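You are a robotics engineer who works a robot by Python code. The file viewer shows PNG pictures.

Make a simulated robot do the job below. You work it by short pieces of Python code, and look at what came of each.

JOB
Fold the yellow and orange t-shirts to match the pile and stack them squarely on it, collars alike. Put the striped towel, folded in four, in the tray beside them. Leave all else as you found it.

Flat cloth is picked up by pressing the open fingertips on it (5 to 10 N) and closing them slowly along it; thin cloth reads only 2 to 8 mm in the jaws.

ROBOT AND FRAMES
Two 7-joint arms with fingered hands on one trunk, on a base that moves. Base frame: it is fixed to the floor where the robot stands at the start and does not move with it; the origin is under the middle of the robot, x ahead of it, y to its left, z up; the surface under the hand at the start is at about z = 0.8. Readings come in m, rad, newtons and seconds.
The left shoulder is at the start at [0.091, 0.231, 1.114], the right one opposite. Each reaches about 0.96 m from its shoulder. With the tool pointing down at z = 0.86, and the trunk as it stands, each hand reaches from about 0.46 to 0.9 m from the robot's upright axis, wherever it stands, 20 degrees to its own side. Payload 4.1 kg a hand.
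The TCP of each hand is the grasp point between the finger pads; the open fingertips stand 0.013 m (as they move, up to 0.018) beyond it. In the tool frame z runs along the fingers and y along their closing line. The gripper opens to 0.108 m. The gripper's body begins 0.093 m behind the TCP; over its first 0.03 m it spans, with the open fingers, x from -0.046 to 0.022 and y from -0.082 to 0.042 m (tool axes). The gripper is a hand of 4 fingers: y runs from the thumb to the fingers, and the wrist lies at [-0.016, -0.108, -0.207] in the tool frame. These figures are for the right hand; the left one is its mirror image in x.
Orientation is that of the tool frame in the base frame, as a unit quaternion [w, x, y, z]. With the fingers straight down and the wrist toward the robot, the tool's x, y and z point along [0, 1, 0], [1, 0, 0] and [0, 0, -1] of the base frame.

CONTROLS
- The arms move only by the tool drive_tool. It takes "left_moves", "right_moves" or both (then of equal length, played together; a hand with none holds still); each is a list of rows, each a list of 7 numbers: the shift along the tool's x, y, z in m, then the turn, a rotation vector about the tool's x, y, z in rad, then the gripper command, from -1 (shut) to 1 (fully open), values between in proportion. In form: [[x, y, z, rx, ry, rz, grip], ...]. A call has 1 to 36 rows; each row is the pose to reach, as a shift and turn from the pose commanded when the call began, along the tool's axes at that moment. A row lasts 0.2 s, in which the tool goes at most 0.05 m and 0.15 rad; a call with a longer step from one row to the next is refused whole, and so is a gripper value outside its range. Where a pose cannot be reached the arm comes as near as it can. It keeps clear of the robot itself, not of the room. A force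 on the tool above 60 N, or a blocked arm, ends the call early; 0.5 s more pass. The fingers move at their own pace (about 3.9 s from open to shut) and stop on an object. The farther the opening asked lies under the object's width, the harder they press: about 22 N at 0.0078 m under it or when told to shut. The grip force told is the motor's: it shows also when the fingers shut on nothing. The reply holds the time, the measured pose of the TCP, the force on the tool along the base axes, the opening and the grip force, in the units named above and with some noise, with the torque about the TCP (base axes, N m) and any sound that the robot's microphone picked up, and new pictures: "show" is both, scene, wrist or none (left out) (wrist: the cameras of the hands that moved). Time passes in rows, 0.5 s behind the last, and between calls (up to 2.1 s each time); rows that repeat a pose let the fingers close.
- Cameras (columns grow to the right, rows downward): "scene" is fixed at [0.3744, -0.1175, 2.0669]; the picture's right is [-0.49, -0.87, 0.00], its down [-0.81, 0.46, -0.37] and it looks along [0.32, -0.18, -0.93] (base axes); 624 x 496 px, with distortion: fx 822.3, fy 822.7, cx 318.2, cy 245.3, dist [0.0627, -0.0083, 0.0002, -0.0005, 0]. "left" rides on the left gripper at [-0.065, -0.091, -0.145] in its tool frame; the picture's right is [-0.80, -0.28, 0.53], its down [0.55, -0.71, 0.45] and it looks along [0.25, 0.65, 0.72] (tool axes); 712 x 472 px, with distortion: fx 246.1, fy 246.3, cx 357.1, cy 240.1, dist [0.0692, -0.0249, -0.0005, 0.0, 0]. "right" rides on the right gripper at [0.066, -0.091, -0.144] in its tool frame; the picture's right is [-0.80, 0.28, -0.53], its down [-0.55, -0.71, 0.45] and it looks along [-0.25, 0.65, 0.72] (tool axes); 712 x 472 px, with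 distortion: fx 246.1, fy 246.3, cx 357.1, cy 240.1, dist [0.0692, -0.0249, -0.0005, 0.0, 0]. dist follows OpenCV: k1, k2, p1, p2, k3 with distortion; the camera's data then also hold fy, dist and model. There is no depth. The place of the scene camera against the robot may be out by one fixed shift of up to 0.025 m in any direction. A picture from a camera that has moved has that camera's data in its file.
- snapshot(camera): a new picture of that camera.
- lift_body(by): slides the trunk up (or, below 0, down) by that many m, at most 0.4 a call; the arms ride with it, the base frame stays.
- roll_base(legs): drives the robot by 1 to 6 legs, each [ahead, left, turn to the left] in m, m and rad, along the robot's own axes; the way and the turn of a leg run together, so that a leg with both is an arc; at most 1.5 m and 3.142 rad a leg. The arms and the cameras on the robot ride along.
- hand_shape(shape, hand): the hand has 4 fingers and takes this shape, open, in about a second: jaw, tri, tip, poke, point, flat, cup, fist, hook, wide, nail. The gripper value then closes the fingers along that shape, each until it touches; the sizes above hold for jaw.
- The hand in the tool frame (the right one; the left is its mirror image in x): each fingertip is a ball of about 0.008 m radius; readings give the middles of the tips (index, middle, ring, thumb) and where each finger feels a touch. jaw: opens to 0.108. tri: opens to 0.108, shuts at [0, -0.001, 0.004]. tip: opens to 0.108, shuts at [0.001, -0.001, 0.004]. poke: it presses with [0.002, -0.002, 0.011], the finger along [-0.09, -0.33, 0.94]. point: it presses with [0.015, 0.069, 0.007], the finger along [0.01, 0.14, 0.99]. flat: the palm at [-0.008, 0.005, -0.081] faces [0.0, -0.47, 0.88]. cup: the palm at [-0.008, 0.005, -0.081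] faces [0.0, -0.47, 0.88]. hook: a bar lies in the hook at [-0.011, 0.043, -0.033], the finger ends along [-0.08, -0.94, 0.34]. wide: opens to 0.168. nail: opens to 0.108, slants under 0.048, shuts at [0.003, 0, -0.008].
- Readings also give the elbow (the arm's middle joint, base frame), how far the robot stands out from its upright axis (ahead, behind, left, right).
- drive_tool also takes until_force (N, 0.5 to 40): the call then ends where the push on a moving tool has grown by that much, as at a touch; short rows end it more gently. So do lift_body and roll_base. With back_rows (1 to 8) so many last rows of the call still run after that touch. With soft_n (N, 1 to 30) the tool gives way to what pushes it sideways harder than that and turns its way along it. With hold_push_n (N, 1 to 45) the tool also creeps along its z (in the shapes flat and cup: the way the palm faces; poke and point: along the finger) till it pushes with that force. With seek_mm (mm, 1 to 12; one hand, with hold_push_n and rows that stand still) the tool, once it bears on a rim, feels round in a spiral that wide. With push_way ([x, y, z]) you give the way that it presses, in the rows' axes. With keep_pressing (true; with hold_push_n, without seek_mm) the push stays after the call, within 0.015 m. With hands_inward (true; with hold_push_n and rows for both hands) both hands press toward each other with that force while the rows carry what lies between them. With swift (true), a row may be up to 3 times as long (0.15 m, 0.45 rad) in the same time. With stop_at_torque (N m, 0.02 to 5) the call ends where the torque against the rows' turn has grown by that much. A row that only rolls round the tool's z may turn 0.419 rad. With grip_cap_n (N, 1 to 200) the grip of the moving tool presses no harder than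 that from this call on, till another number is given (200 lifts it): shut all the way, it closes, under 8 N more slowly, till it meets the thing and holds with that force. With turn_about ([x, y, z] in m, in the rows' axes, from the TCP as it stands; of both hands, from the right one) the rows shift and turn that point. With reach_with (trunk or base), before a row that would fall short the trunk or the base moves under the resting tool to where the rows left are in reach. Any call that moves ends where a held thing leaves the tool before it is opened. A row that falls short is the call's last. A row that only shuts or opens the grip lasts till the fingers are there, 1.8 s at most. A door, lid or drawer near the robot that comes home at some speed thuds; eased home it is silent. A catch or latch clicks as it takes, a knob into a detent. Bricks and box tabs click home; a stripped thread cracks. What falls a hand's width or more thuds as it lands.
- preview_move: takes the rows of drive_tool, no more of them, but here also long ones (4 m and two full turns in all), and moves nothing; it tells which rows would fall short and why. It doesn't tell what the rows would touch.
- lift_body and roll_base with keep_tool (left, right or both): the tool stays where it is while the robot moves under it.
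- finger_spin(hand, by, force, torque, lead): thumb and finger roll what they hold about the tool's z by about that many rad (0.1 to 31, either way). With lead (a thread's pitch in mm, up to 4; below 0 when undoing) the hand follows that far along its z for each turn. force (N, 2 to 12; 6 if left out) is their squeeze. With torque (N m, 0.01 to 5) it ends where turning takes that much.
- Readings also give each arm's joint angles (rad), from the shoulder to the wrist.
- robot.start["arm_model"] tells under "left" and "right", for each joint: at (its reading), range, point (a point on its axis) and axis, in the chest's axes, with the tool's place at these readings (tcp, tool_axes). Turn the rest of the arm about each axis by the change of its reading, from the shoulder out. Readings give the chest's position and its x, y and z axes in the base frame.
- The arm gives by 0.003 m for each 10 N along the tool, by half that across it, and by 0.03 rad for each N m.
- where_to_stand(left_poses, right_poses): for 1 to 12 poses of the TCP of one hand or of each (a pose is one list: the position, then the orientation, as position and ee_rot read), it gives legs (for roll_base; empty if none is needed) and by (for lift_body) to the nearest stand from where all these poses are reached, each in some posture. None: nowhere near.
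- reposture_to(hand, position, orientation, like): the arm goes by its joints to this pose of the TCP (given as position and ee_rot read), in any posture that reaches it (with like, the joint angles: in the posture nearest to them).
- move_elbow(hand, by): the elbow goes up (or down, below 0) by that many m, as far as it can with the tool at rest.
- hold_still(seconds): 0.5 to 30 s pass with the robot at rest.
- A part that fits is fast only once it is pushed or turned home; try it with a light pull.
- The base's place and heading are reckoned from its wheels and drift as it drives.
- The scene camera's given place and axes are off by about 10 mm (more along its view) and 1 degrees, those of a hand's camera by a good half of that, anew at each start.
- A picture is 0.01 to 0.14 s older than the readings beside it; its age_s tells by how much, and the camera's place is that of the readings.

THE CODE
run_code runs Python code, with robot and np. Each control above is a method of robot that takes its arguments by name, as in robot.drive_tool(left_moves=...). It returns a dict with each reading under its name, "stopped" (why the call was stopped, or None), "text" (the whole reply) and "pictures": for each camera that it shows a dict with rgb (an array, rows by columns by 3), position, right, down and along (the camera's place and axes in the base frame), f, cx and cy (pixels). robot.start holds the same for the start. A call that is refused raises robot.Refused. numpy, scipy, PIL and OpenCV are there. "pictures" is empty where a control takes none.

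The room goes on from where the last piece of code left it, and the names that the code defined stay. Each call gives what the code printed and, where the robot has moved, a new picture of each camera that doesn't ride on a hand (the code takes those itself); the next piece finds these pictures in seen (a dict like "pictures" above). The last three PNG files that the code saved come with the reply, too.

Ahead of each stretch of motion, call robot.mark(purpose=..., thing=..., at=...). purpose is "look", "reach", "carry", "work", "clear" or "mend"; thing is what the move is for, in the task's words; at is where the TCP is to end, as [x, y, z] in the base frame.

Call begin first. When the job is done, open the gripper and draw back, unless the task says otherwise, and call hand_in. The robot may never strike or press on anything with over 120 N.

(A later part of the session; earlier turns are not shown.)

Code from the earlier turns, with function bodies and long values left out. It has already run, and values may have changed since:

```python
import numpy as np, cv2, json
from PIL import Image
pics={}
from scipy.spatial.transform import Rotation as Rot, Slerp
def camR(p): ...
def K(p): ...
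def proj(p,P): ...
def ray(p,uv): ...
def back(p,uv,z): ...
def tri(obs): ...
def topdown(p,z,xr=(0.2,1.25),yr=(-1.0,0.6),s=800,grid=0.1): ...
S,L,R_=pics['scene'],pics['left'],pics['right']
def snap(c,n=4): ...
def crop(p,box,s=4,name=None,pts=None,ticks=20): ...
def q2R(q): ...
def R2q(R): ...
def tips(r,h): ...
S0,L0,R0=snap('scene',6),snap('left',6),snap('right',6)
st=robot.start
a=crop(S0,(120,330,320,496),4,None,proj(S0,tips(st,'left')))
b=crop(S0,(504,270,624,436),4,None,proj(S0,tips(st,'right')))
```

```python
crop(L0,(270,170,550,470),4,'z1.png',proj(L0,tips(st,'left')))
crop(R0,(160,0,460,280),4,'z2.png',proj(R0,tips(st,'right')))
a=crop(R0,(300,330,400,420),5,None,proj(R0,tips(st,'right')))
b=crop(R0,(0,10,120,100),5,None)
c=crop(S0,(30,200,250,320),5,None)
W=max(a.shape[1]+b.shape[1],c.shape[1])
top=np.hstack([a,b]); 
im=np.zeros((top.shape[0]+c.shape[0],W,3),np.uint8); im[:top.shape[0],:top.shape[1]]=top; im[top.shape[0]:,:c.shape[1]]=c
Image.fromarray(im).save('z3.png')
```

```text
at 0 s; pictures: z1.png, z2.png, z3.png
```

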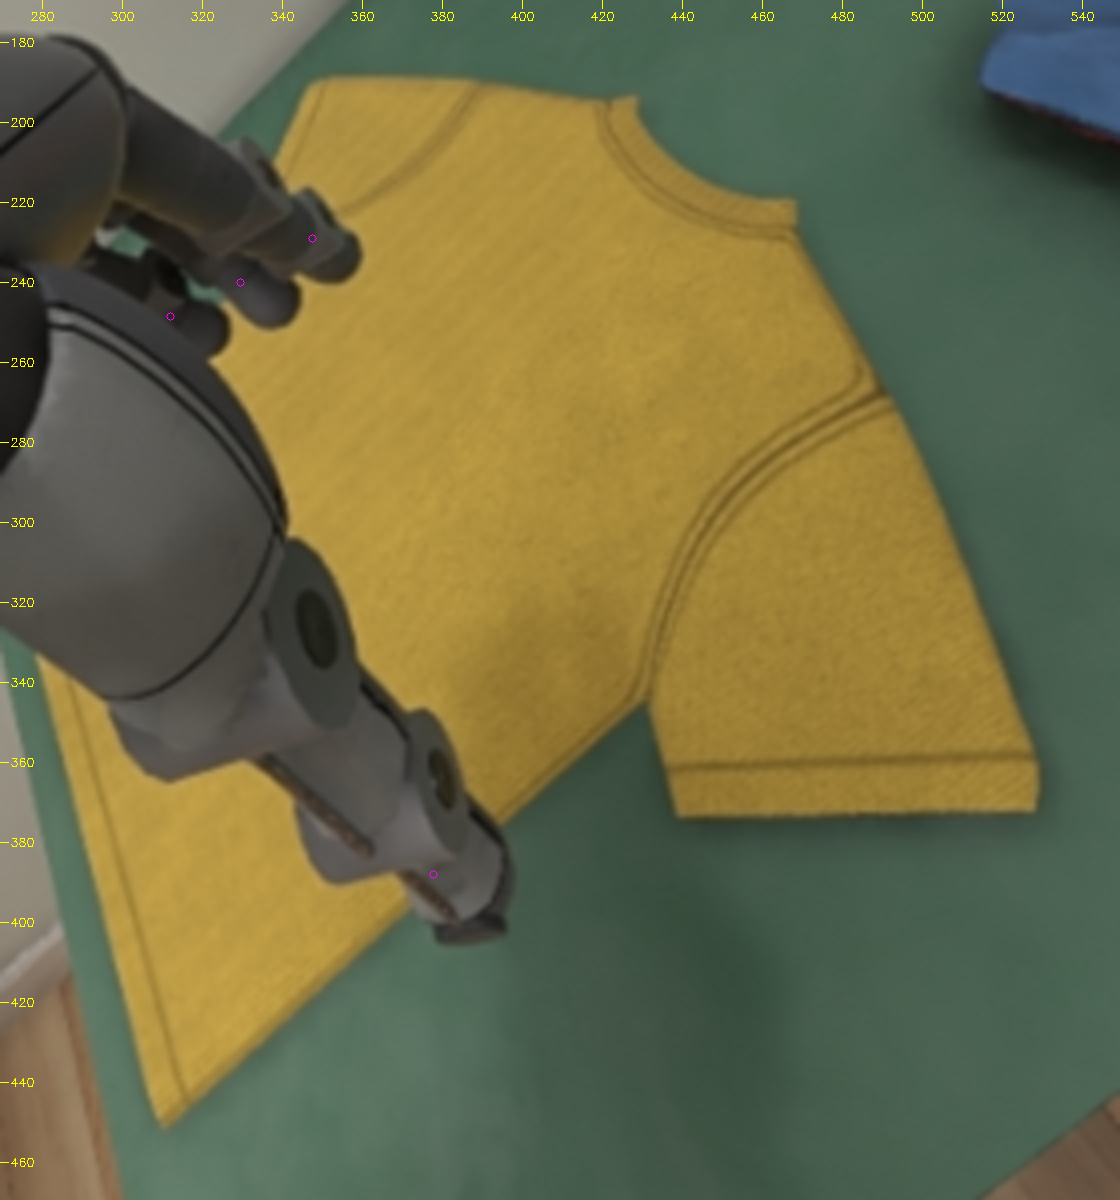

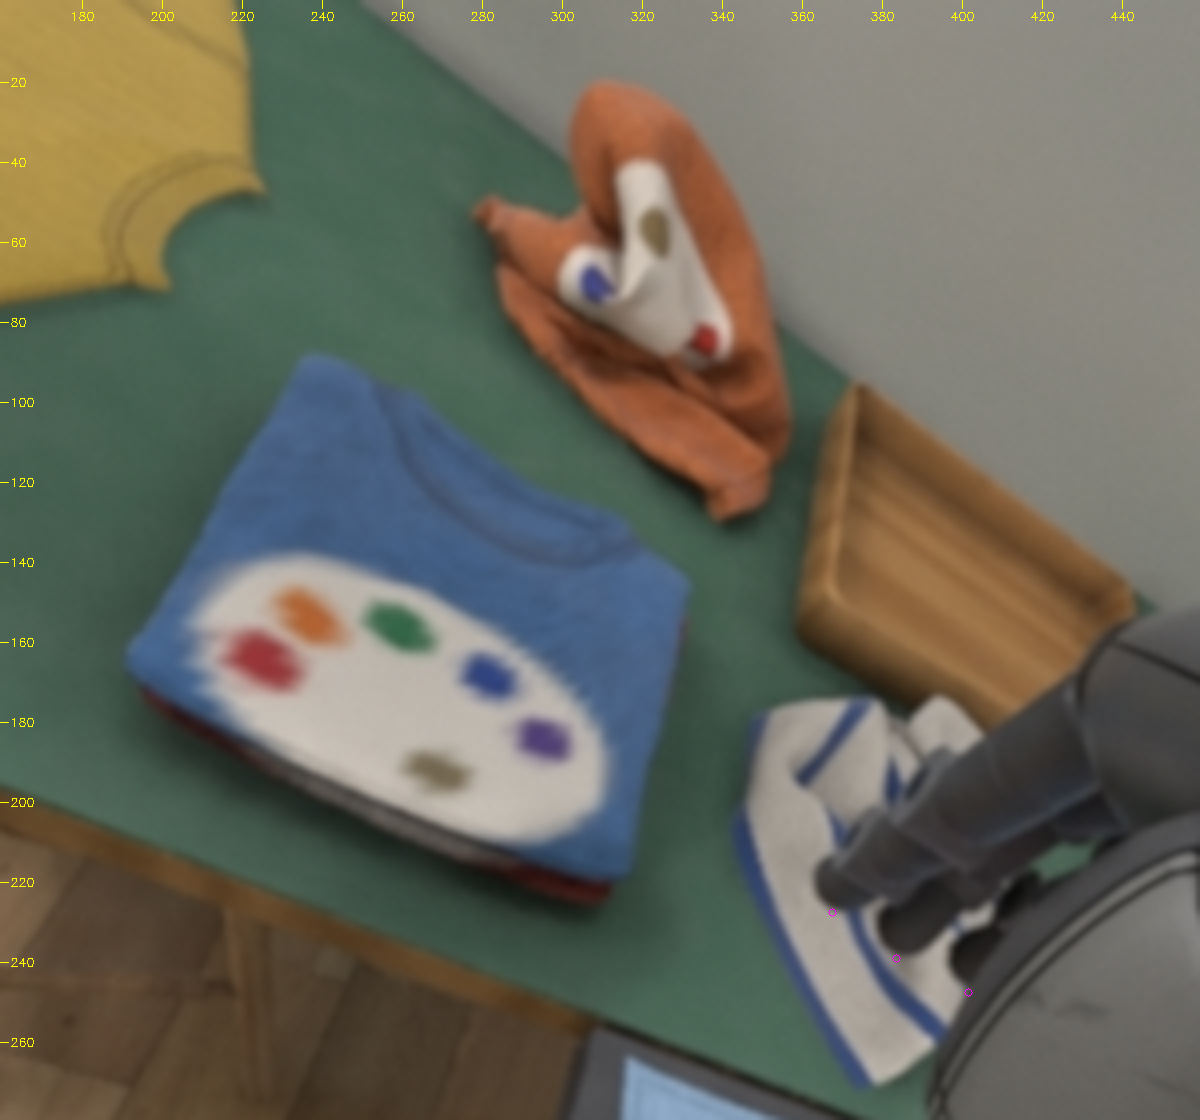

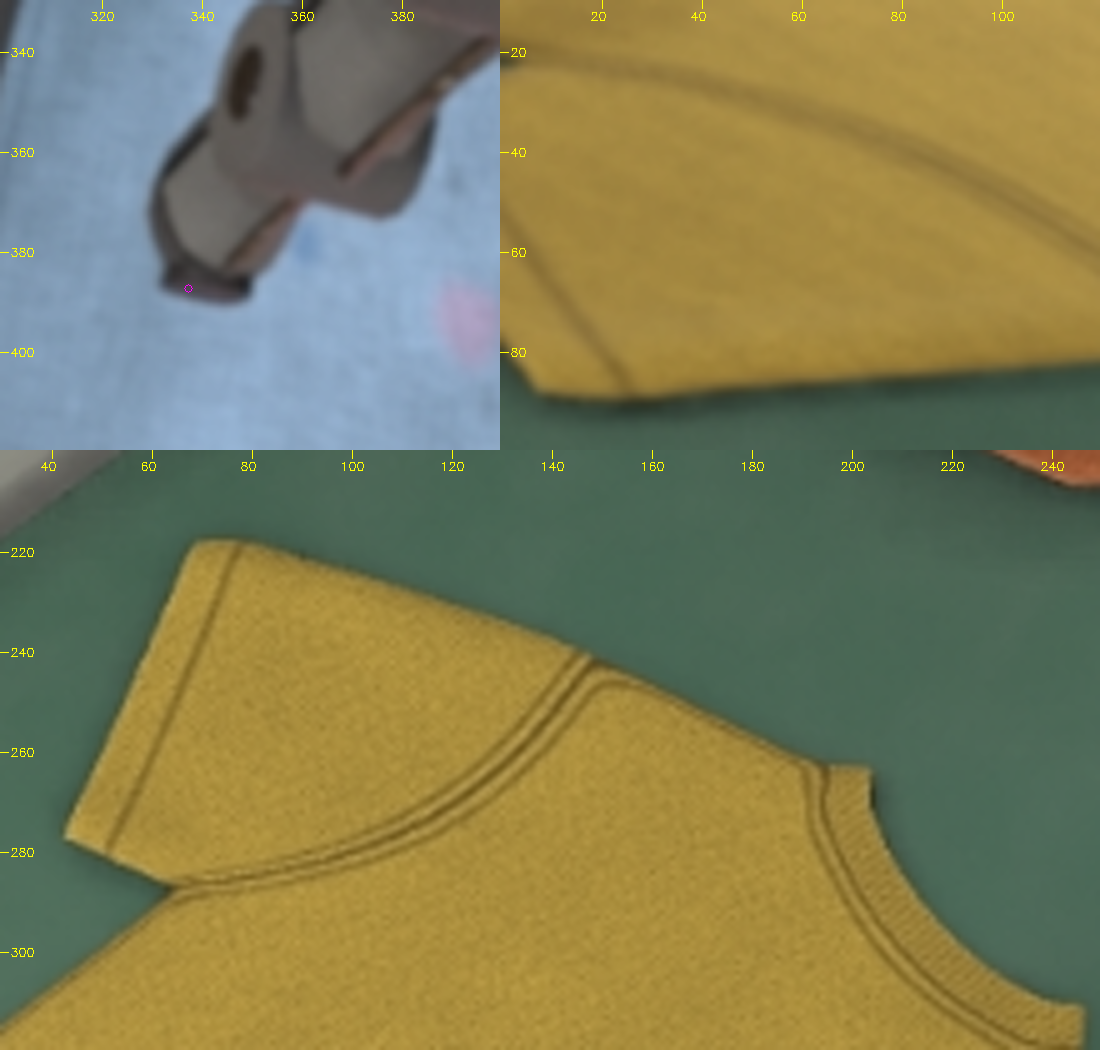

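```python
from scipy.optimize import least_squares
obsS=dict(green=(379.2,319.5),orange=(375.8,339.2),red=(387.2,355.2),blue=(396.2,305.5),purple=(417.8,302.5),olive=(420.2,333.5),ob=(262.2,182.8),orr=(280.8,149.5),oo=(264.5,163.2),cf=(203.8,262.8),cn=(246.5,310.5),sn=(261.2,370.5),tc=(530.8,269.5),sc=(494.5,325.8),sf=(149.1,241.5),slf=(68.5,217.9))
obsL=dict(green=(660.3,187.5),orange=(665,211.3),red=(697.5,227.3),blue=(686.3,166),ob=(471,116.5),orr=(486.3,87.8),oo=(469.8,93.3),cf=(428.8,193.8),cn=(468.8,219.5),sn=(490.8,267.8),sf=(389.5,190),slf=(348.3,189.3),sln=(528.5,372))
obsR=dict(green=(259.3,156.3),orange=(236.5,153.5),red=(225,164.5),blue=(281.5,168.5),purple=(295.5,184.5),olive=(268.8,192.3),ob=(308.3,70.8),orr=(335.8,84.5),oo=(323.3,57.5),cf=(226,48),cn=(202.3,72),tc=(375.8,271.5),sc=(316,264),sln=(7.1,87.9),sn=(144,78.5))
def corr(p,x):
    q=dict(p); R=camR(p); q['position']=p['position']+R@x[:3]; R2=R@Rot.from_rotvec(x[3:6]).as_matrix()
    q['right'],q['down'],q['along']=R2[:,0],R2[:,1],R2[:,2]; return q
names=sorted(set(obsS)|set(obsL)|set(obsR))
views=[(S0,0,obsS),(L0,1,obsL),(R0,2,obsR)]
X0=np.array([tri([(p,o[n]) for p,_,o in views if n in o])[0] for n in names])
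flat=['cf','cn','sn','sf','slf','sln','tc']
tl,tr=tips(st,'left'),tips(st,'right')
RL,RR=q2R(st['left_ee_rot']),q2R(st['right_ee_rot'])
def res(z):
    c=z[:18].reshape(3,6); off=z[18:21]; zt=z[21]; X=z[22:].reshape(-1,3); r=[]
    cams=[corr(p,c[i]) for p,i,_ in views]
    for (p,i,o),q in zip(views,cams):
        for n,uv in o.items(): r+=list((proj(q,X[names.index(n)])[0]-uv)/0.7)
    r+=list(c[0,:3]/0.018)+list(c[0,3:]/0.012)
    for i in (1,2): r+=list(c[i,:3]/0.004)+list(c[i,3:]/0.008)
    r+=list(off/0.002)
    r+=list(((proj(cams[1],tl[:3]+RL@(off*[-1,1,1]))-[(352.8,233.5),(337.5,244.3),(319.8,251.8)])/1.5).ravel())
    r+=list(((proj(cams[2],tr[:3]+RR@off)-[(370,219.5),(386,231),(404,237.8)])/1.5).ravel())
    r+=list(((proj(cams[0],tr[[0,3]]+RR@off)-[(533.5,321),(601.5,397.5)])/2).ravel())
    r+=[(X[names.index(n),2]-zt)/0.003 for n in flat]+[(zt-0.804)/0.01]
    return np.array(r)
sol=least_squares(res,np.r_[np.zeros(21),0.805,X0.ravel()],loss='soft_l1')
z=sol.x; CAL={'scene':z[:6],'left':z[6:12],'right':z[12:18]}
np.set_printoptions(precision=4,suppress=True,linewidth=160)
print(CAL,z[18:22],np.sqrt(np.mean(sol.fun**2)))
LM={n:x for n,x in zip(names,z[22:].reshape(-1,3))}
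for n in names: print(n,LM[n])
Sc,Lc,Rc=corr(S0,CAL['scene']),corr(L0,CAL['left']),corr(R0,CAL['right'])
print('near edge S',back(Sc,[(300,494),(480,333),(622,198)],0.8))
print('near edge L',back(Lc,[(515,471),(711,312)],0.8))
print('near edge R',back(Rc,[(0,134),(160,196),(305,254)],0.8))
print('far edge S',back(Sc,[(0,238),(325,0)],0.8))
print('left edge L',back(Lc,[(270,330),(301,470)],0.8))
```

```text
{'scene': array([-0.0027,  0.019 ,  0.0112, -0.0059,  0.0018, -0.0048]), 'left': array([-0.0042, -0.0036, -0.0035,  0.002 , -0.0057,  0.004 ]), 'right': array([-0.0023,  0.0068, -0.0015, -0.0017, -0.0014,  0.0042])} [0.0004 0.0009 0.0004 0.7996] 0.4865793672230052
blue [ 0.6327 -0.4006  0.8316]
cf [ 0.8516 -0.1731  0.7991]
cn [ 0.7471 -0.1971  0.7988]
green [ 0.6258 -0.366   0.8322]
ob [ 0.9118 -0.3141  0.845 ]
olive [ 0.5763 -0.4096  0.8321]
oo [ 0.9248 -0.3275  0.8803]
orange [ 0.6    -0.3447  0.8359]
orr [ 0.951  -0.3702  0.8449]
purple [ 0.6198 -0.4319  0.8329]
red [ 0.5706 -0.3469  0.8374]
sc [ 0.5365 -0.5263  0.7973]
sf [ 0.928  -0.1117  0.8006]
slf [ 1.0302 -0.0158  0.7994]
sln [ 0.5195 -0.1301  0.8003]
sn [ 0.6528 -0.1741  0.798 ]
tc [ 0.5863 -0.6288  0.8006]
near edge S [[ 0.463  -0.1384  0.8   ]
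 [ 0.5374 -0.4994  0.8   ]
 [ 0.6177 -0.8312  0.8   ]]
near edge L [[ 0.4464 -0.0586  0.8   ]
 [ 0.5051 -0.3076  0.8   ]]
near edge R [[ 0.4704 -0.1755  0.8   ]
 [ 0.5019 -0.3143  0.8   ]
 [ 0.5396 -0.5029  0.8   ]]
far edge S [[ 1.0498  0.0944  0.8   ]
 [ 1.2048 -0.5959  0.8   ]]
left edge L [[0.7815 0.2971 0.8   ]
 [0.5221 0.2425 0.8   ]]
at 0 s; pictures: none, as the robot has not moved
```

```python
TH=np.radians(12.5)
RT=Rot.from_euler('z',TH).as_matrix()   # table axes (u,v,z) -> base
def T2B(P): return np.asarray(P,float)@RT.T
def B2T(P): return np.asarray(P,float)@RT
def tdT(p,z=0.803,ur=(0.38,1.12),vr=(-1.05,0.2),s=1000,grid=0.1,raw=False):
    us=np.arange(ur[1],ur[0],-1/s); vs=np.arange(vr[1],vr[0],-1/s)
    X,Y=np.meshgrid(us,vs,indexing='ij')
    uv=proj(p,T2B(np.stack([X.ravel(),Y.ravel(),np.full(X.size,z)],1))).astype(np.float32)
    im=np.ascontiguousarray(cv2.remap(p['rgb'],uv[:,0].reshape(X.shape),uv[:,1].reshape(X.shape),cv2.INTER_CUBIC))
    if raw: return im
    return gridT(im,ur,vr,s,grid)
def gridT(im,ur,vr,s,grid=0.1):
    ov=im.copy()
    for x in np.arange(np.ceil(ur[0]/grid)*grid,ur[1],grid):
        r=int(round((ur[1]-x)*s)); cv2.line(ov,(0,r),(im.shape[1],r),(255,255,255),1)
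    for y in np.arange(np.ceil(vr[0]/grid)*grid,vr[1],grid):
        c=int(round((vr[1]-y)*s)); cv2.line(ov,(c,0),(c,im.shape[0]),(255,255,255),1)
    im=cv2.addWeighted(ov,0.25,im,0.75,0)
    for x in np.arange(np.ceil(ur[0]/grid)*grid,ur[1],grid):
        cv2.putText(im,f'{x:.2f}',(2,int(round((ur[1]-x)*s))-2),0,0.42,(255,255,0),1)
    for y in np.arange(np.ceil(vr[0]/grid)*grid,vr[1],grid):
        cv2.putText(im,f'{y:.2f}',(int(round((vr[1]-y)*s))+2,12),0,0.42,(255,255,0),1)
    return im
def save(im,n): Image.fromarray(im).save(n)
save(tdT(Sc),'z1.png'); save(tdT(Lc),'z2.png')
save(tdT(Sc,z=0.833,ur=(0.42,0.74),vr=(-0.68,-0.36),s=3000,grid=0.02),'z3.png')
print('yellow', {n:B2T(LM[n])[:2] for n in ['cf','cn','sf','sn','slf','sln']})
print('L hem corner, armpit, sleeve low',B2T(back(Lc,[(310,451.5),(431.5,345),(438.5,373.5),(279,335)],0.801)))
print('S far armpit, sleeve low, side',B2T(back(Sc,[(64,287.5),(42.5,277),(0,337)],0.801)))
# arm model
AM=st['arm_model']
def fk(h,q,full=False):
    m=AM[h]; Rm=np.eye(3); t=np.zeros(3); pts=[]
    for i in range(7):
        a=np.array(m['axis'][i]); a/=np.linalg.norm(a); p=np.array(m['point'][i])
        pts.append(Rm@p+t)
        Ri=Rot.from_rotvec(a*(q[i]-m['at'][i])).as_matrix()
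        t=t+Rm@(p-Ri@p); Rm=Rm@Ri
    P=Rm@np.array(m['tcp'])+t; A=Rm@np.array(m['tool_axes']).T
    return (P,A,np.array(pts)) if full else (P,A)
print(fk('left',st['left_joint angles']))
```

```text
yellow {'cf': array([ 0.7939, -0.3533]), 'cn': array([ 0.6867, -0.3541]), 'sf': array([ 0.8819, -0.3099]), 'sn': array([ 0.5996, -0.3112]), 'slf': array([ 1.0023, -0.2384]), 'sln': array([ 0.479 , -0.2394])}
L hem corner, armpit, sleeve low [[ 0.5731  0.0977  0.801 ]
 [ 0.5705 -0.1647  0.801 ]
 [ 0.537  -0.1478  0.801 ]
 [ 0.7958  0.0994  0.801 ]]
S far armpit, sleeve low, side [[ 0.9076 -0.1625  0.801 ]
 [ 0.9445 -0.1474  0.801 ]
 [ 0.9062 -0.0432  0.801 ]]
(array([ 0.5714, -0.0621, -0.0321]), array([[-0.0016,  1.    ,  0.0037],
       [ 1.    ,  0.0016, -0.0019],
       [-0.0019,  0.0037, -1.    ]]))
at 0 s; pictures: z1.png, z2.png, z3.png
```

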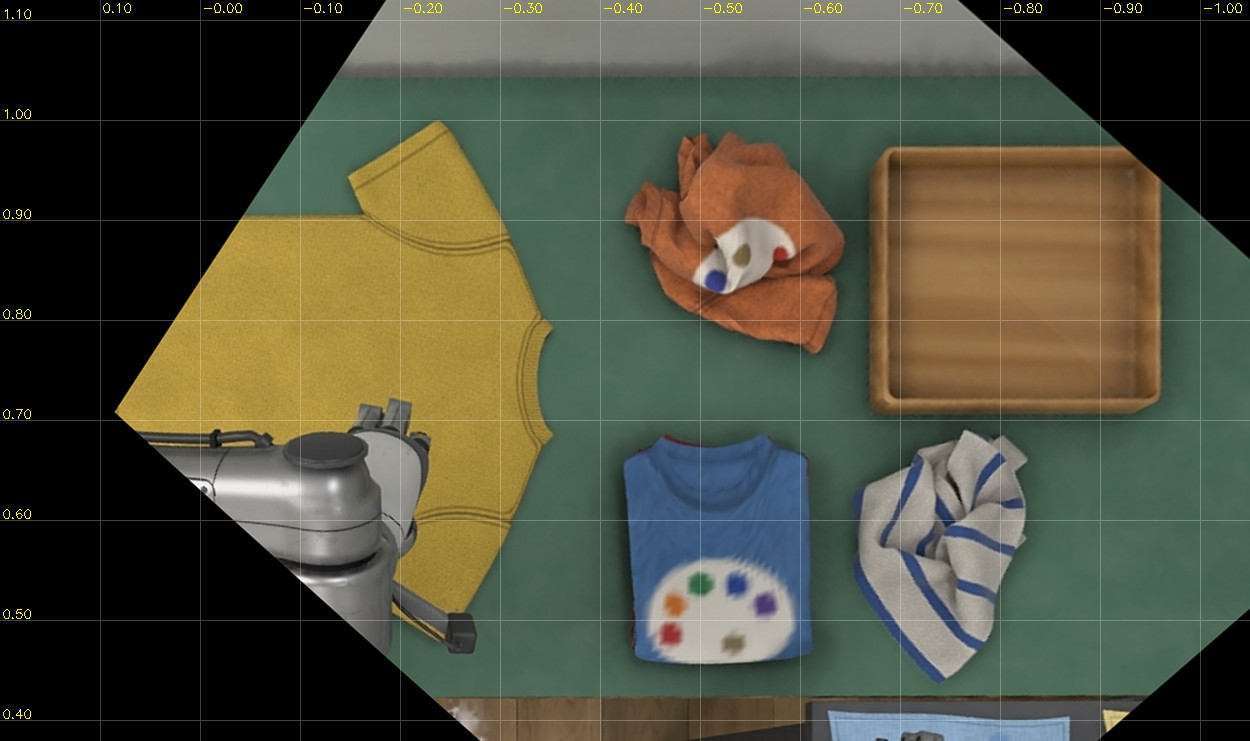

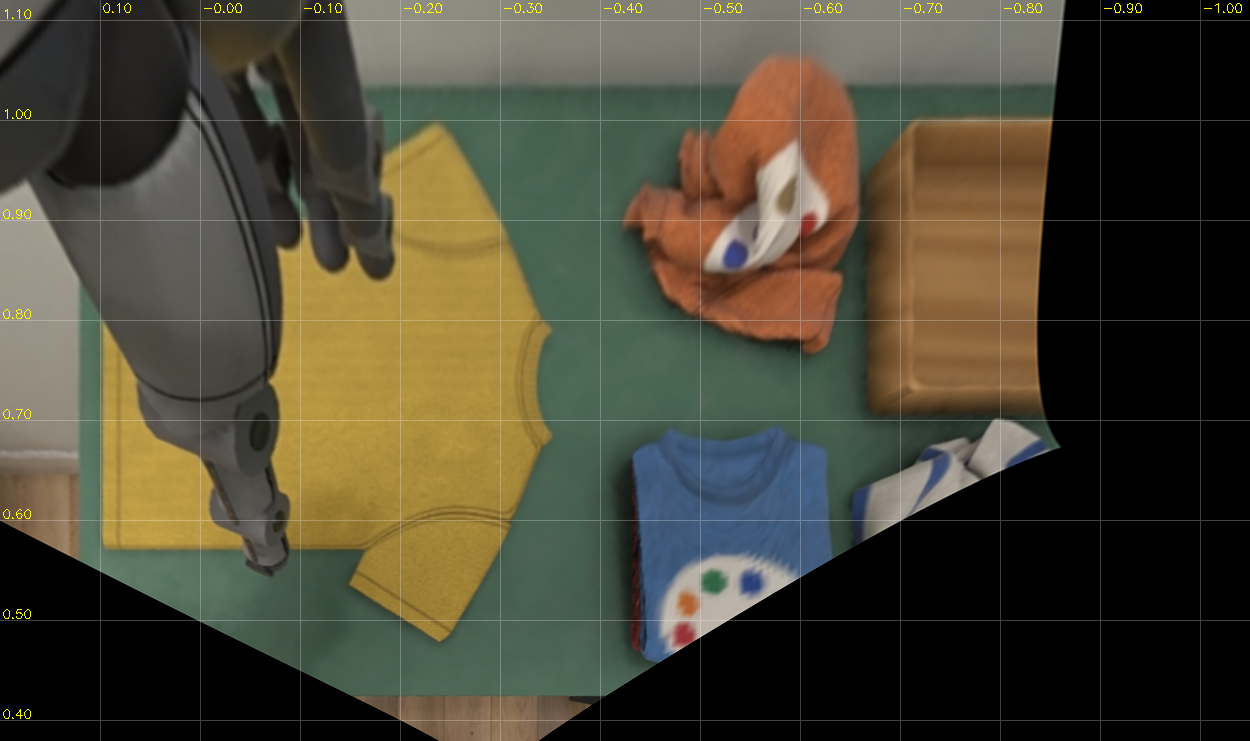

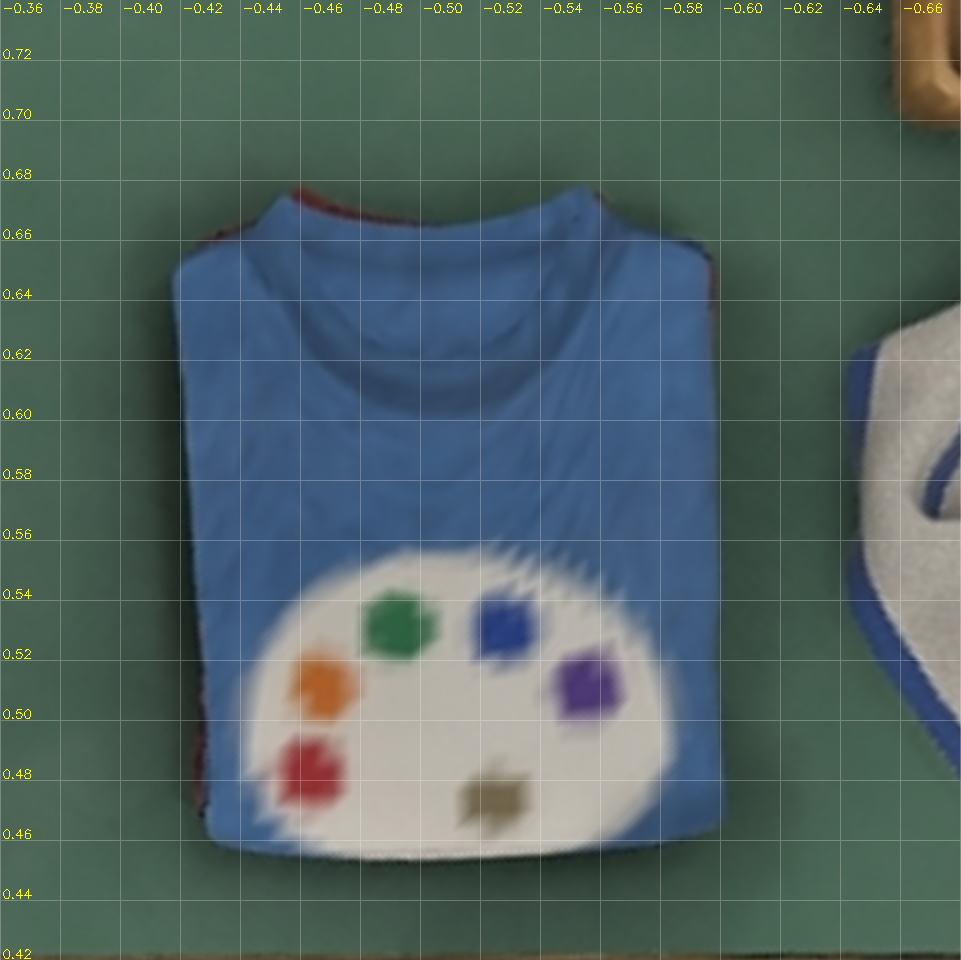

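```python
R_DOWN=np.array([[0,1,0],[1,0,0],[0,0,-1.]]).T
def oriT(yaw=0,pitch=0,roll=0):
    # tool axes in table frame. yaw deg (fingers side turns left), pitch deg (+: tips swing toward finger side/away), roll about closing line
    return Rot.from_euler('z',yaw,degrees=True).as_matrix()@Rot.from_euler('y',-pitch,degrees=True).as_matrix()@Rot.from_euler('x',roll,degrees=True).as_matrix()@R_DOWN
def poseB(P,yaw=0,pitch=0,roll=0): return list(T2B(P))+R2q(RT@oriT(yaw,pitch,roll))
def ik(h,P,A,q0=None,tries=6,margin=0.05,seed=0):
    rng=np.array(AM[h]['range']); lo,hi=rng[:,0]+margin,rng[:,1]-margin
    def f(q):
        p,a=fk(h,q); return np.r_[p-P,0.3*Rot.from_matrix(a@A.T).as_rotvec()]
    best=None; g=np.random.default_rng(seed)
    for k in range(tries):
        q=np.clip(np.array(q0 if q0 is not None else AM[h]['at']),lo+1e-3,hi-1e-3) if k==0 else g.uniform(lo,hi)
        s=least_squares(f,q,bounds=(lo,hi),max_nfev=60)
        if best is None or s.cost<best.cost: best=s
        if best.cost<1e-8: break
    return best.x,np.linalg.norm(best.fun)
def inchest(P,A,base):
    # base=(u,v,heading deg in table frame,chest z)
    Rb=Rot.from_euler('z',base[2],degrees=True).as_matrix()
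    return Rb.T@(np.array(P)-[base[0],base[1],base[3]]),Rb.T@A
for cz in (1.03,1.088,1.15,1.22):
    out=[]
    for d in (0.32,0.36,0.40,0.44,0.84,0.86,0.88,0.90,0.92):
        q,e=ik('right',*inchest([d,-0.11,0.815],oriT(0),(0,0,0,cz)),tries=3)
        out.append(f'{d}:{e:.3f}(e{q[3]:.2f})')
    print(cz,' '.join(out))
lp=[poseB([0.60,0.07,0.815]),poseB([0.88,0.07,0.815])]
rp=[poseB([0.505,-0.225,0.815]),poseB([0.975,-0.225,0.815])]
r=robot.where_to_stand(left_poses=lp,right_poses=rp); print(r)
```

```text
1.03 0.32:0.124(e2.46) 0.36:0.141(e2.46) 0.4:0.093(e2.46) 0.44:0.061(e2.46) 0.84:0.005(e0.79) 0.86:0.003(e1.13) 0.88:0.000(e0.94) 0.9:0.000(e0.73) 0.92:0.003(e0.37)
1.088 0.32:0.154(e2.46) 0.36:0.107(e2.46) 0.4:0.013(e2.46) 0.44:0.044(e2.46) 0.84:0.000(e1.20) 0.86:0.001(e1.10) 0.88:0.000(e0.91) 0.9:0.000(e0.63) 0.92:0.007(e0.37)
1.15 0.32:0.028(e2.46) 0.36:0.009(e2.46) 0.4:0.000(e2.46) 0.44:0.000(e2.46) 0.84:0.000(e1.14) 0.86:0.001(e1.04) 0.88:0.000(e0.81) 0.9:0.009(e0.08) 0.92:0.015(e0.36)
1.22 0.32:0.050(e2.46) 0.36:0.000(e2.46) 0.4:0.000(e2.46) 0.44:0.000(e2.39) 0.84:0.000(e1.02) 0.86:0.000(e0.83) 0.88:0.000(e0.56) 0.9:0.014(e0.37) 0.92:0.030(e0.37)
{'stopped': None, 'text': 'legs: [[0.225, 0.3, 0.0], [0.0, 0.0, 0.262]]\nby: 0.0', 'legs': [[0.225, 0.3, 0.0], [0.0, 0.0, 0.262]], 'by': 0.0, 'pictures': {}}
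at 0 s; pictures: scene
```

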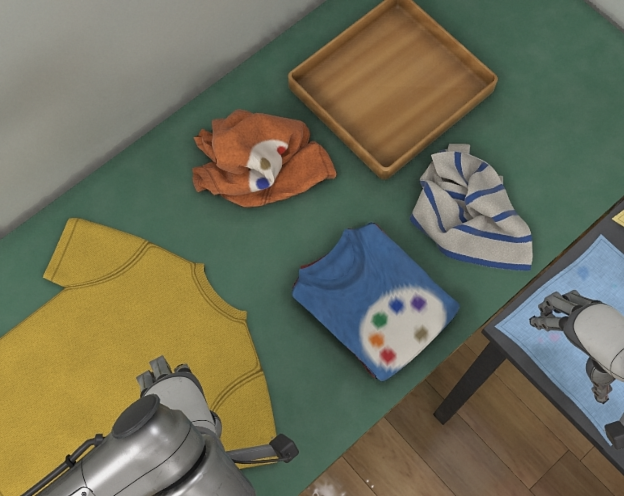

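```python
STATE=dict(st); STATE.pop('pictures',None)
def upd(r,pr=True):
    for k,v in r.items():
        if k not in('pictures',): STATE[k]=v
    if pr: show_state(r)
    return r
DR=np.zeros(3)  # odometry drift: true = Rz(DR[2]) @ told + DR[:2]  (base frame)
def told2true(P): return Rot.from_euler('z',DR[2]).apply(np.asarray(P,float))+[DR[0],DR[1],0]
def true2told(P): return Rot.from_euler('z',-DR[2]).apply(np.asarray(P,float)-[DR[0],DR[1],0])
def curT(h,s=None):
    s=s or STATE
    return B2T(told2true(s[h+'_position'])), RT.T@Rot.from_euler('z',DR[2]).as_matrix()@q2R(s[h+'_ee_rot'])
def ypr(A):
    e=Rot.from_matrix(A@R_DOWN.T).as_euler('ZYX',degrees=True); return np.array([e[0],-e[1],e[2]])
def baseT():
    b=STATE['robot x, y, heading']; p=B2T(told2true([b[0],b[1],0])); return np.array([p[0],p[1],np.degrees(b[2]+DR[2]-TH),STATE['chest position'][2]])
def show_state(r):
    print('t',STATE['t'],'stopped:',r.get('stopped'),'| base',np.round(baseT(),3))
    for h in('left','right'):
        P,A=curT(h)
        print(f" {h:5s} P",np.round(P,4),'ypr',np.round(ypr(A),1),'F',np.round(STATE[h+'_ft_force'],1),'w',STATE[h+'_gripper_width'],'gf',STATE[h+'_finger_force'],'q',np.round(STATE[h+'_joint angles'],2),'elb',np.round(B2T(STATE[h+'_elbow']),2))
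    known=('t:','left_position','left_ee','left_ft','left_wrist','left_gripper','left_finger_f','left_shape','left_fingertips','left_joint','left_elbow','right_position','right_ee','right_ft','right_wrist','right_gripper','right_finger_f','right_shape','right_fingertips','right_joint','right_elbow','trunk travel','robot x','stands out','chest')
    for l in r['text'].split('\n'):
        if not l.startswith(known): print('  >',l)
def roll_to(u,v,hd,**kw):
    b=baseT(); d=Rot.from_euler('z',-b[2],degrees=True).apply([u-b[0],v-b[1],0])[:2]; th=np.radians(hd-b[2])
    if abs(th)>1e-4:
        V=np.array([[np.sin(th),-(1-np.cos(th))],[1-np.cos(th),np.sin(th)]])/th; d=np.linalg.solve(V,d)
    return upd(robot.roll_base(legs=[[float(d[0]),float(d[1]),float(th)]],**kw))
def mark(purpose,thing,P): robot.mark(purpose=purpose,thing=thing,at=[float(x) for x in true2told(T2B(P))])
mark('reach','yellow t-shirt',[0.505,-0.22,0.81])
r=upd(robot.lift_body(by=0.11))
r=roll_to(0.11,-0.13,0)
print(r['text'])
```

```text
t 1.9 stopped: None | base [ -0.001  -0.002 -12.443   1.198]
 left  P [ 0.5507 -0.1906  1.1618] ypr [-12.5  -0.1   0.1] F [-0.1  0.6 -0.4] w 0.1076 gf 0.2 q [ 1.81  0.6  -1.14  1.63 -1.9   1.64 -1.76] elb [0.5  0.18 1.34]
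 right P [ 0.3024 -0.6031  1.0988] ypr [-12.5  -0.2   0.2] F [-0.9 -0.5  0.6] w 0.1079 gf 0.1 q [ 0.46  2.42 -1.01  2.06 -0.6   0.36  2.67] elb [-0.1  -0.51  1.46]
t 4.0 stopped: None | base [ 0.11  -0.132 -0.411  1.198]
 left  P [ 0.6875 -0.201   1.163 ] ypr [-0.3  0.   0.2] F [-0.4  0.6 -0.7] w 0.1076 gf 0.0 q [ 1.81  0.6  -1.14  1.63 -1.9   1.64 -1.76] elb [0.56 0.15 1.34]
 right P [ 0.5323 -0.6571  1.0997] ypr [-0.4 -0.1  0.1] F [ 0.1 -0.1  2.5] w 0.1079 gf 0.1 q [ 0.47  2.42 -1.01  2.06 -0.6   0.36  2.67] elb [ 0.12 -0.65  1.46]
t: 4.0
left_position: [0.7147, -0.0474, 1.163]
left_ee_rot: [-0.001, 0.628, 0.778, 0.001]
left_ft_force: [-0.4, 0.6, -0.7]
left_wrist_torque: [-0.13, 0.01, -0.16]
left_gripper_width: 0.1076
left_finger_force: 0.0
left_shape: jaw
left_fingertips: [[-0.0094, 0.0613, 0.0046], [0.0105, 0.0622, 0.0035], [0.0284, 0.0627, -0.0002], [0.0073, -0.0611, 0.0023]]
left_joint angles: [1.808, 0.599, -1.145, 1.632, -1.895, 1.641, -1.758]
left_elbow: [0.518, 0.267, 1.345]
right_position: [0.6619, -0.5263, 1.0997]
right_ee_rot: [-0.001, 0.629, 0.778, 0.0]
right_ft_force: [0.1, -0.1, 2.5]
right_wrist_torque: [-0.04, 0.41, -0.06]
right_gripper_width: 0.1079
right_finger_force: 0.1
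right_shape: jaw
right_fingertips: [[0.0086, 0.0612, 0.003], [-0.01, 0.0618, 0.0037], [-0.0279, 0.062, -0.0005], [-0.0074, -0.0606, 0.0013]]
right_joint angles: [0.466, 2.417, -1.011, 2.058, -0.602, 0.363, 2.674]
right_elbow: [0.26, -0.605, 1.459]
trunk travel left (down, up): [-0.705, 0.235]
robot x, y, heading: [0.1361, -0.1055, 0.211]
stands out: [0.66, 0.29, 0.34, 0.65]
chest position: [0.1396, -0.106, 1.1981]
chest axes: [[0.9775, 0.2108, -0.0029], [-0.2108, 0.9775, 0.0019], [0.0032, -0.0013, 1.0]]
at 4 s; pictures: scene
```

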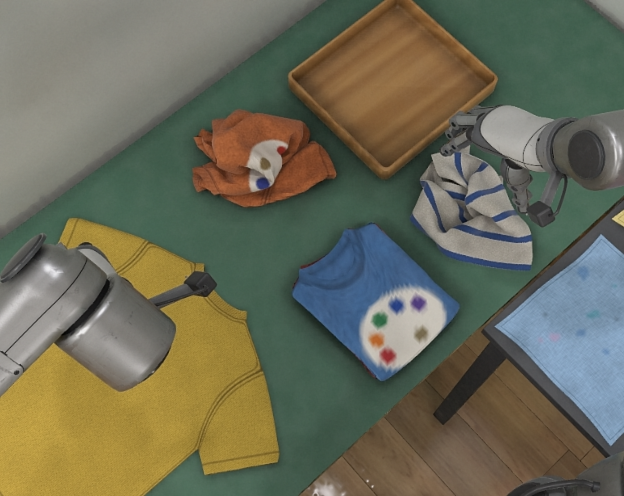

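```python
def fix(p):
    q=corr(p,CAL[p['cam']])
    if p['cam']!='scene':
        Rz=Rot.from_euler('z',DR[2]).as_matrix()
        q['position']=told2true(q['position'])
        for k in('right','down','along'): q[k]=Rz@q[k]
    return q
def look(c,n=3): return fix(snap(c,n))
L1r,R1r=snap('left',4),snap('right',4); S1=look('scene',4)
L1,R1=fix(L1r),fix(R1r)
save(tdT(L1),'z1.png'); save(tdT(R1),'z2.png'); save(tdT(S1),'z3.png')

def g_of(w): return float(np.clip(2*w/0.108-1,-1,1))
GR={'left':1.0,'right':1.0}
CMD={}
def rel_rows(h,Ps,As,gs,start=None):
    P0,A0=start if start is not None else curT(h)
    return [[float(x) for x in np.r_[A0.T@(P-P0),Rot.from_matrix(A0.T@A).as_rotvec(),g]] for P,A,g in zip(Ps,As,gs)]
def prev(**hs):
    kw={}
    for h,wps in hs.items():
        kw[h+'_moves']=rel_rows(h,[np.array(w[0],float) for w in wps],[oriT(*w[1]) for w in wps],[0]*len(wps))
    r=robot.preview_move(**kw); print(r['text']); return r
O=(0,0,0)
r=prev(left=[([0.60,0.07,0.90],O),([0.60,0.07,0.812],O),([0.66,0.07,0.88],O),([0.73,0.07,0.82],O),([0.88,0.07,0.87],O),([0.88,0.07,0.812],O)],
     right=[([0.505,-0.22,0.92],O),([0.505,-0.22,0.812],O),([0.66,-0.22,0.93],O),([0.80,-0.22,0.82],O),([0.975,-0.22,0.87],O),([0.975,-0.22,0.812],O)])
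print(r.keys())
```

```text
right hand would fall short: row 1, 2, 3, 4, 5, 6 (row 1: joint 2, 4 at its end (1 is at the shoulder); short by 0.304 m and 0.0 rad; another posture of the arm reaches the last pose; with reach_with the robot looks for a place from which the rows are in reach)
left fingertips at the last pose, as now bent (base frame): [[0.904, 0.264, 0.808], [0.901, 0.282, 0.808], [0.897, 0.3, 0.812], [0.782, 0.253, 0.81]]
right fingertips at the last pose, as now bent (base frame): [[1.056, 0.019, 0.809], [1.061, 0.001, 0.809], [1.065, -0.017, 0.813], [0.94, -0.023, 0.811]]
dict_keys(['stopped', 'text', 'right hand would fall short', 'left fingertips at the last pose, as now bent (base frame)', 'right fingertips at the last pose, as now bent (base frame)', 'pictures'])
at 4 s; pictures: scene, z1.png, z2.png, z3.png
```

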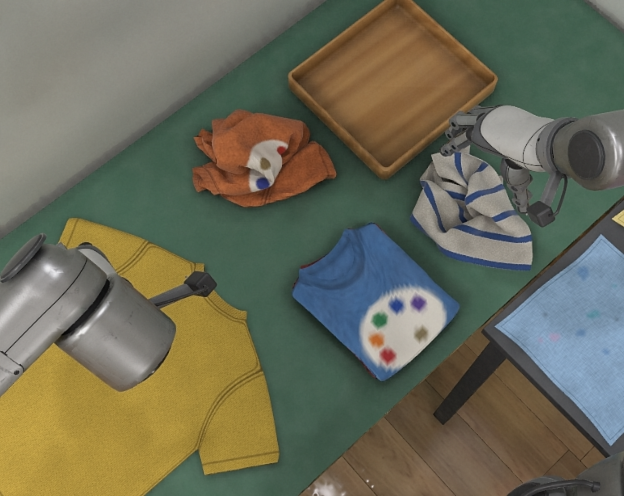

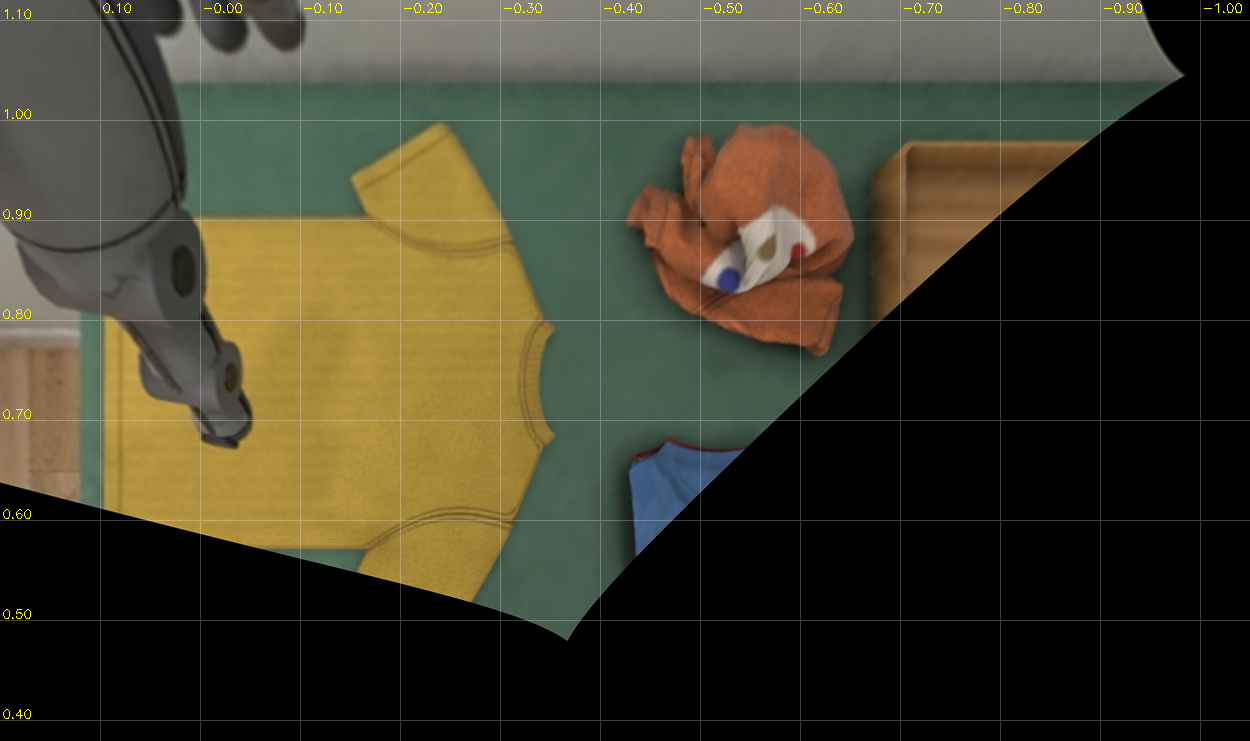

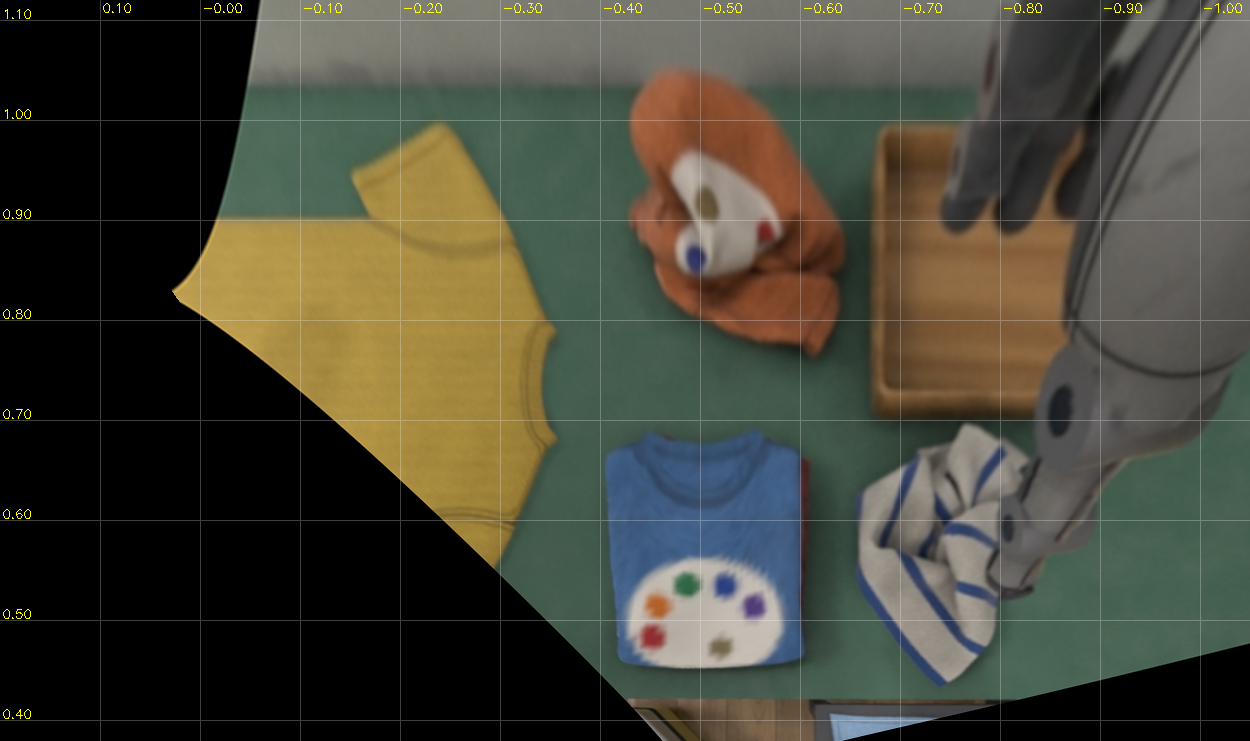

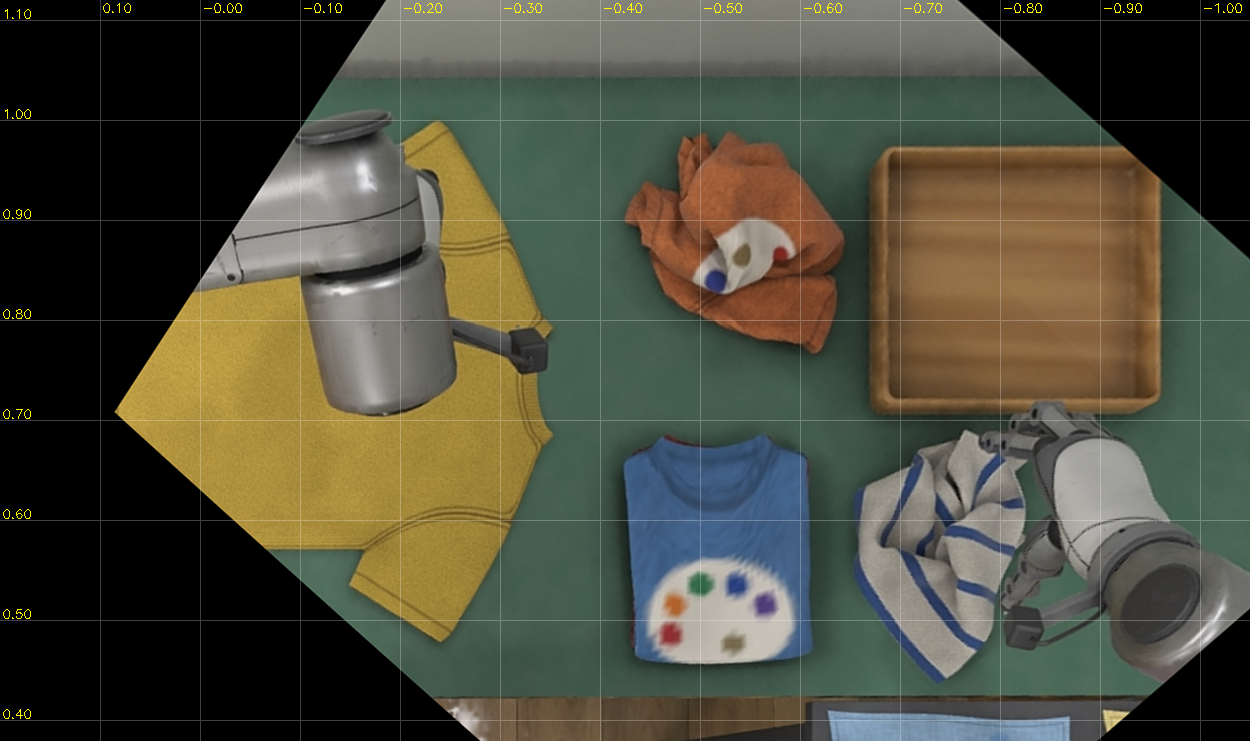

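```python
_AX={h:np.array(AM[h]['axis'])/np.linalg.norm(AM[h]['axis'],axis=1,keepdims=True) for h in AM}
_PT={h:np.array(AM[h]['point']) for h in AM}
def _rod(a,t):
    Kx=np.array([[0,-a[2],a[1]],[a[2],0,-a[0]],[-a[1],a[0],0]]); return np.eye(3)+np.sin(t)*Kx+(1-np.cos(t))*Kx@Kx
def fkJ(h,q):
    m=AM[h]; Rm=np.eye(3); t=np.zeros(3); pts=[];axs=[]
    for i in range(7):
        a=_AX[h][i]; p=_PT[h][i]; pts.append(Rm@p+t); axs.append(Rm@a)
        Ri=_rod(a,q[i]-m['at'][i]); t=t+Rm@(p-Ri@p); Rm=Rm@Ri
    P=Rm@np.array(m['tcp'])+t; A=Rm@np.array(m['tool_axes']).T
    pts=np.array(pts);axs=np.array(axs)
    return P,A,np.vstack([np.cross(axs,P-pts).T,axs.T]),pts
def _rv(R):
    w=np.array([R[2,1]-R[1,2],R[0,2]-R[2,0],R[1,0]-R[0,1]])/2; s=np.linalg.norm(w); c=(np.trace(R)-1)/2
    return w*(np.arctan2(s,c)/s) if s>1e-9 else w
RNG=np.array(AM['left']['range'])
def ikf(h,P,A,q0,it=60,ns=0.0,m=0.03):
    q=np.array(q0,float); lo,hi=RNG[:,0]+m,RNG[:,1]-m; W=np.array([1,1,1,.3,.3,.3]); mid=RNG.mean(1); half=(RNG[:,1]-RNG[:,0])/2
    for k in range(it):
        p,a,J,pts=fkJ(h,q); e=np.r_[P-p,_rv(A@a.T)]*W; J=J*W[:,None]
        if np.linalg.norm(e)<3e-4 and (ns==0 or k>3): break
        free=np.ones(7)
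        for _ in range(3):
            Jf=J*free; Ji=Jf.T@np.linalg.inv(Jf@Jf.T+1e-4*np.eye(6)); dq=Ji@e
            if ns and k<4: dq+=(np.eye(7)-Ji@Jf)@(-ns*((q-mid)/half)**5*free)
            bad=((q<=lo+1e-6)&(dq<0))|((q>=hi-1e-6)&(dq>0))
            if not bad.any(): break
            free[bad]=0
        n=np.abs(dq).max(); q=np.clip(q+dq*min(1,0.3/max(n,1e-9)),lo,hi)
    p,a,J,pts=fkJ(h,q); return q,np.linalg.norm(np.r_[P-p,_rv(A@a.T)]*W),pts
def sols(h,P,o,base=None,n=150,seed=1):
    base=baseT() if base is None else base; g=np.random.default_rng(seed); out=[]
    Pc,Ac=inchest(P,oriT(*o),base)
    for i in range(n):
        q,e,pts=ikf(h,Pc,Ac,g.uniform(RNG[:,0],RNG[:,1]))
        if e<1e-3 and all(np.abs(q-x[0]).max()>0.35 for x in out): out.append((q,pts))
    return out
def track(h,q,wps,base=None,ns=0.15):
    base=baseT() if base is None else base; worst=0; qs=[]
    Pp,Ap=fkJ(h,q)[:2]; Ap=Rot.from_matrix(Ap).as_matrix()
    for P,o in wps:
        Pc,Ac=inchest(P,oriT(*o),base); rv=_rv(Ac@Ap.T); n=int(max(np.linalg.norm(Pc-Pp)/0.04,np.linalg.norm(rv)/0.15))+1
        for k in range(1,n+1):
            q,e,pts=ikf(h,Pp+(Pc-Pp)*k/n,Rot.from_rotvec(rv*k/n).as_matrix()@Ap,q,it=25,ns=ns); worst=max(worst,e)
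        Pp,Ap=Pc,Ac; qs.append((q,e,pts))
    return worst,qs
wr=[([0.505,-0.22,0.812],O),([0.66,-0.22,0.93],O),([0.80,-0.22,0.82],O),([0.975,-0.22,0.812],O),([0.68,-0.22,0.83],O),([0.78,0.07,0.83],(70,0,0)),([0.78,-0.33,0.83],(70,0,0)),([0.6,-0.51,1.05],(0,0,0))]
ss=sols('right',[0.505,-0.22,0.90],O)
for q,pts in sorted(ss,key=lambda s:(s[0][5]>0,s[1][3][2])):
    w,qs=track('right',q,wr)
    print(np.round(q,2),'elb',np.round(pts[3],2),'worst',round(w,3),'dist',round(np.abs(q-STATE['right_joint angles']).max(),2))
```

```text
[-0.05 -0.37 -0.63  2.43 -0.67 -1.89  0.07] elb [ 0.08 -0.08 -0.35] worst 0.0 dist 2.79
[ 0.93  0.71 -1.01  2.48 -2.53  1.96 -1.58] elb [ 0.38 -0.42 -0.15] worst 0.174 dist 4.26
[ 1.34  0.76 -1.44  2.46 -2.39  1.72 -1.18] elb [ 0.44 -0.39 -0.01] worst 0.174 dist 3.86
[ 1.69  0.67 -1.8   2.45 -2.34  1.49 -0.87] elb [ 0.45 -0.32  0.09] worst 0.174 dist 3.54
[ 2.5  -0.21 -2.44  2.47 -2.66  0.86  0.44] elb [0.29 0.04 0.21] worst 0.174 dist 2.63
[ 2.18  0.28 -2.24  2.44 -2.38  1.09 -0.28] elb [ 0.41 -0.14  0.22] worst 0.174 dist 2.95
at 4 s; pictures: none, as the robot has not moved
```

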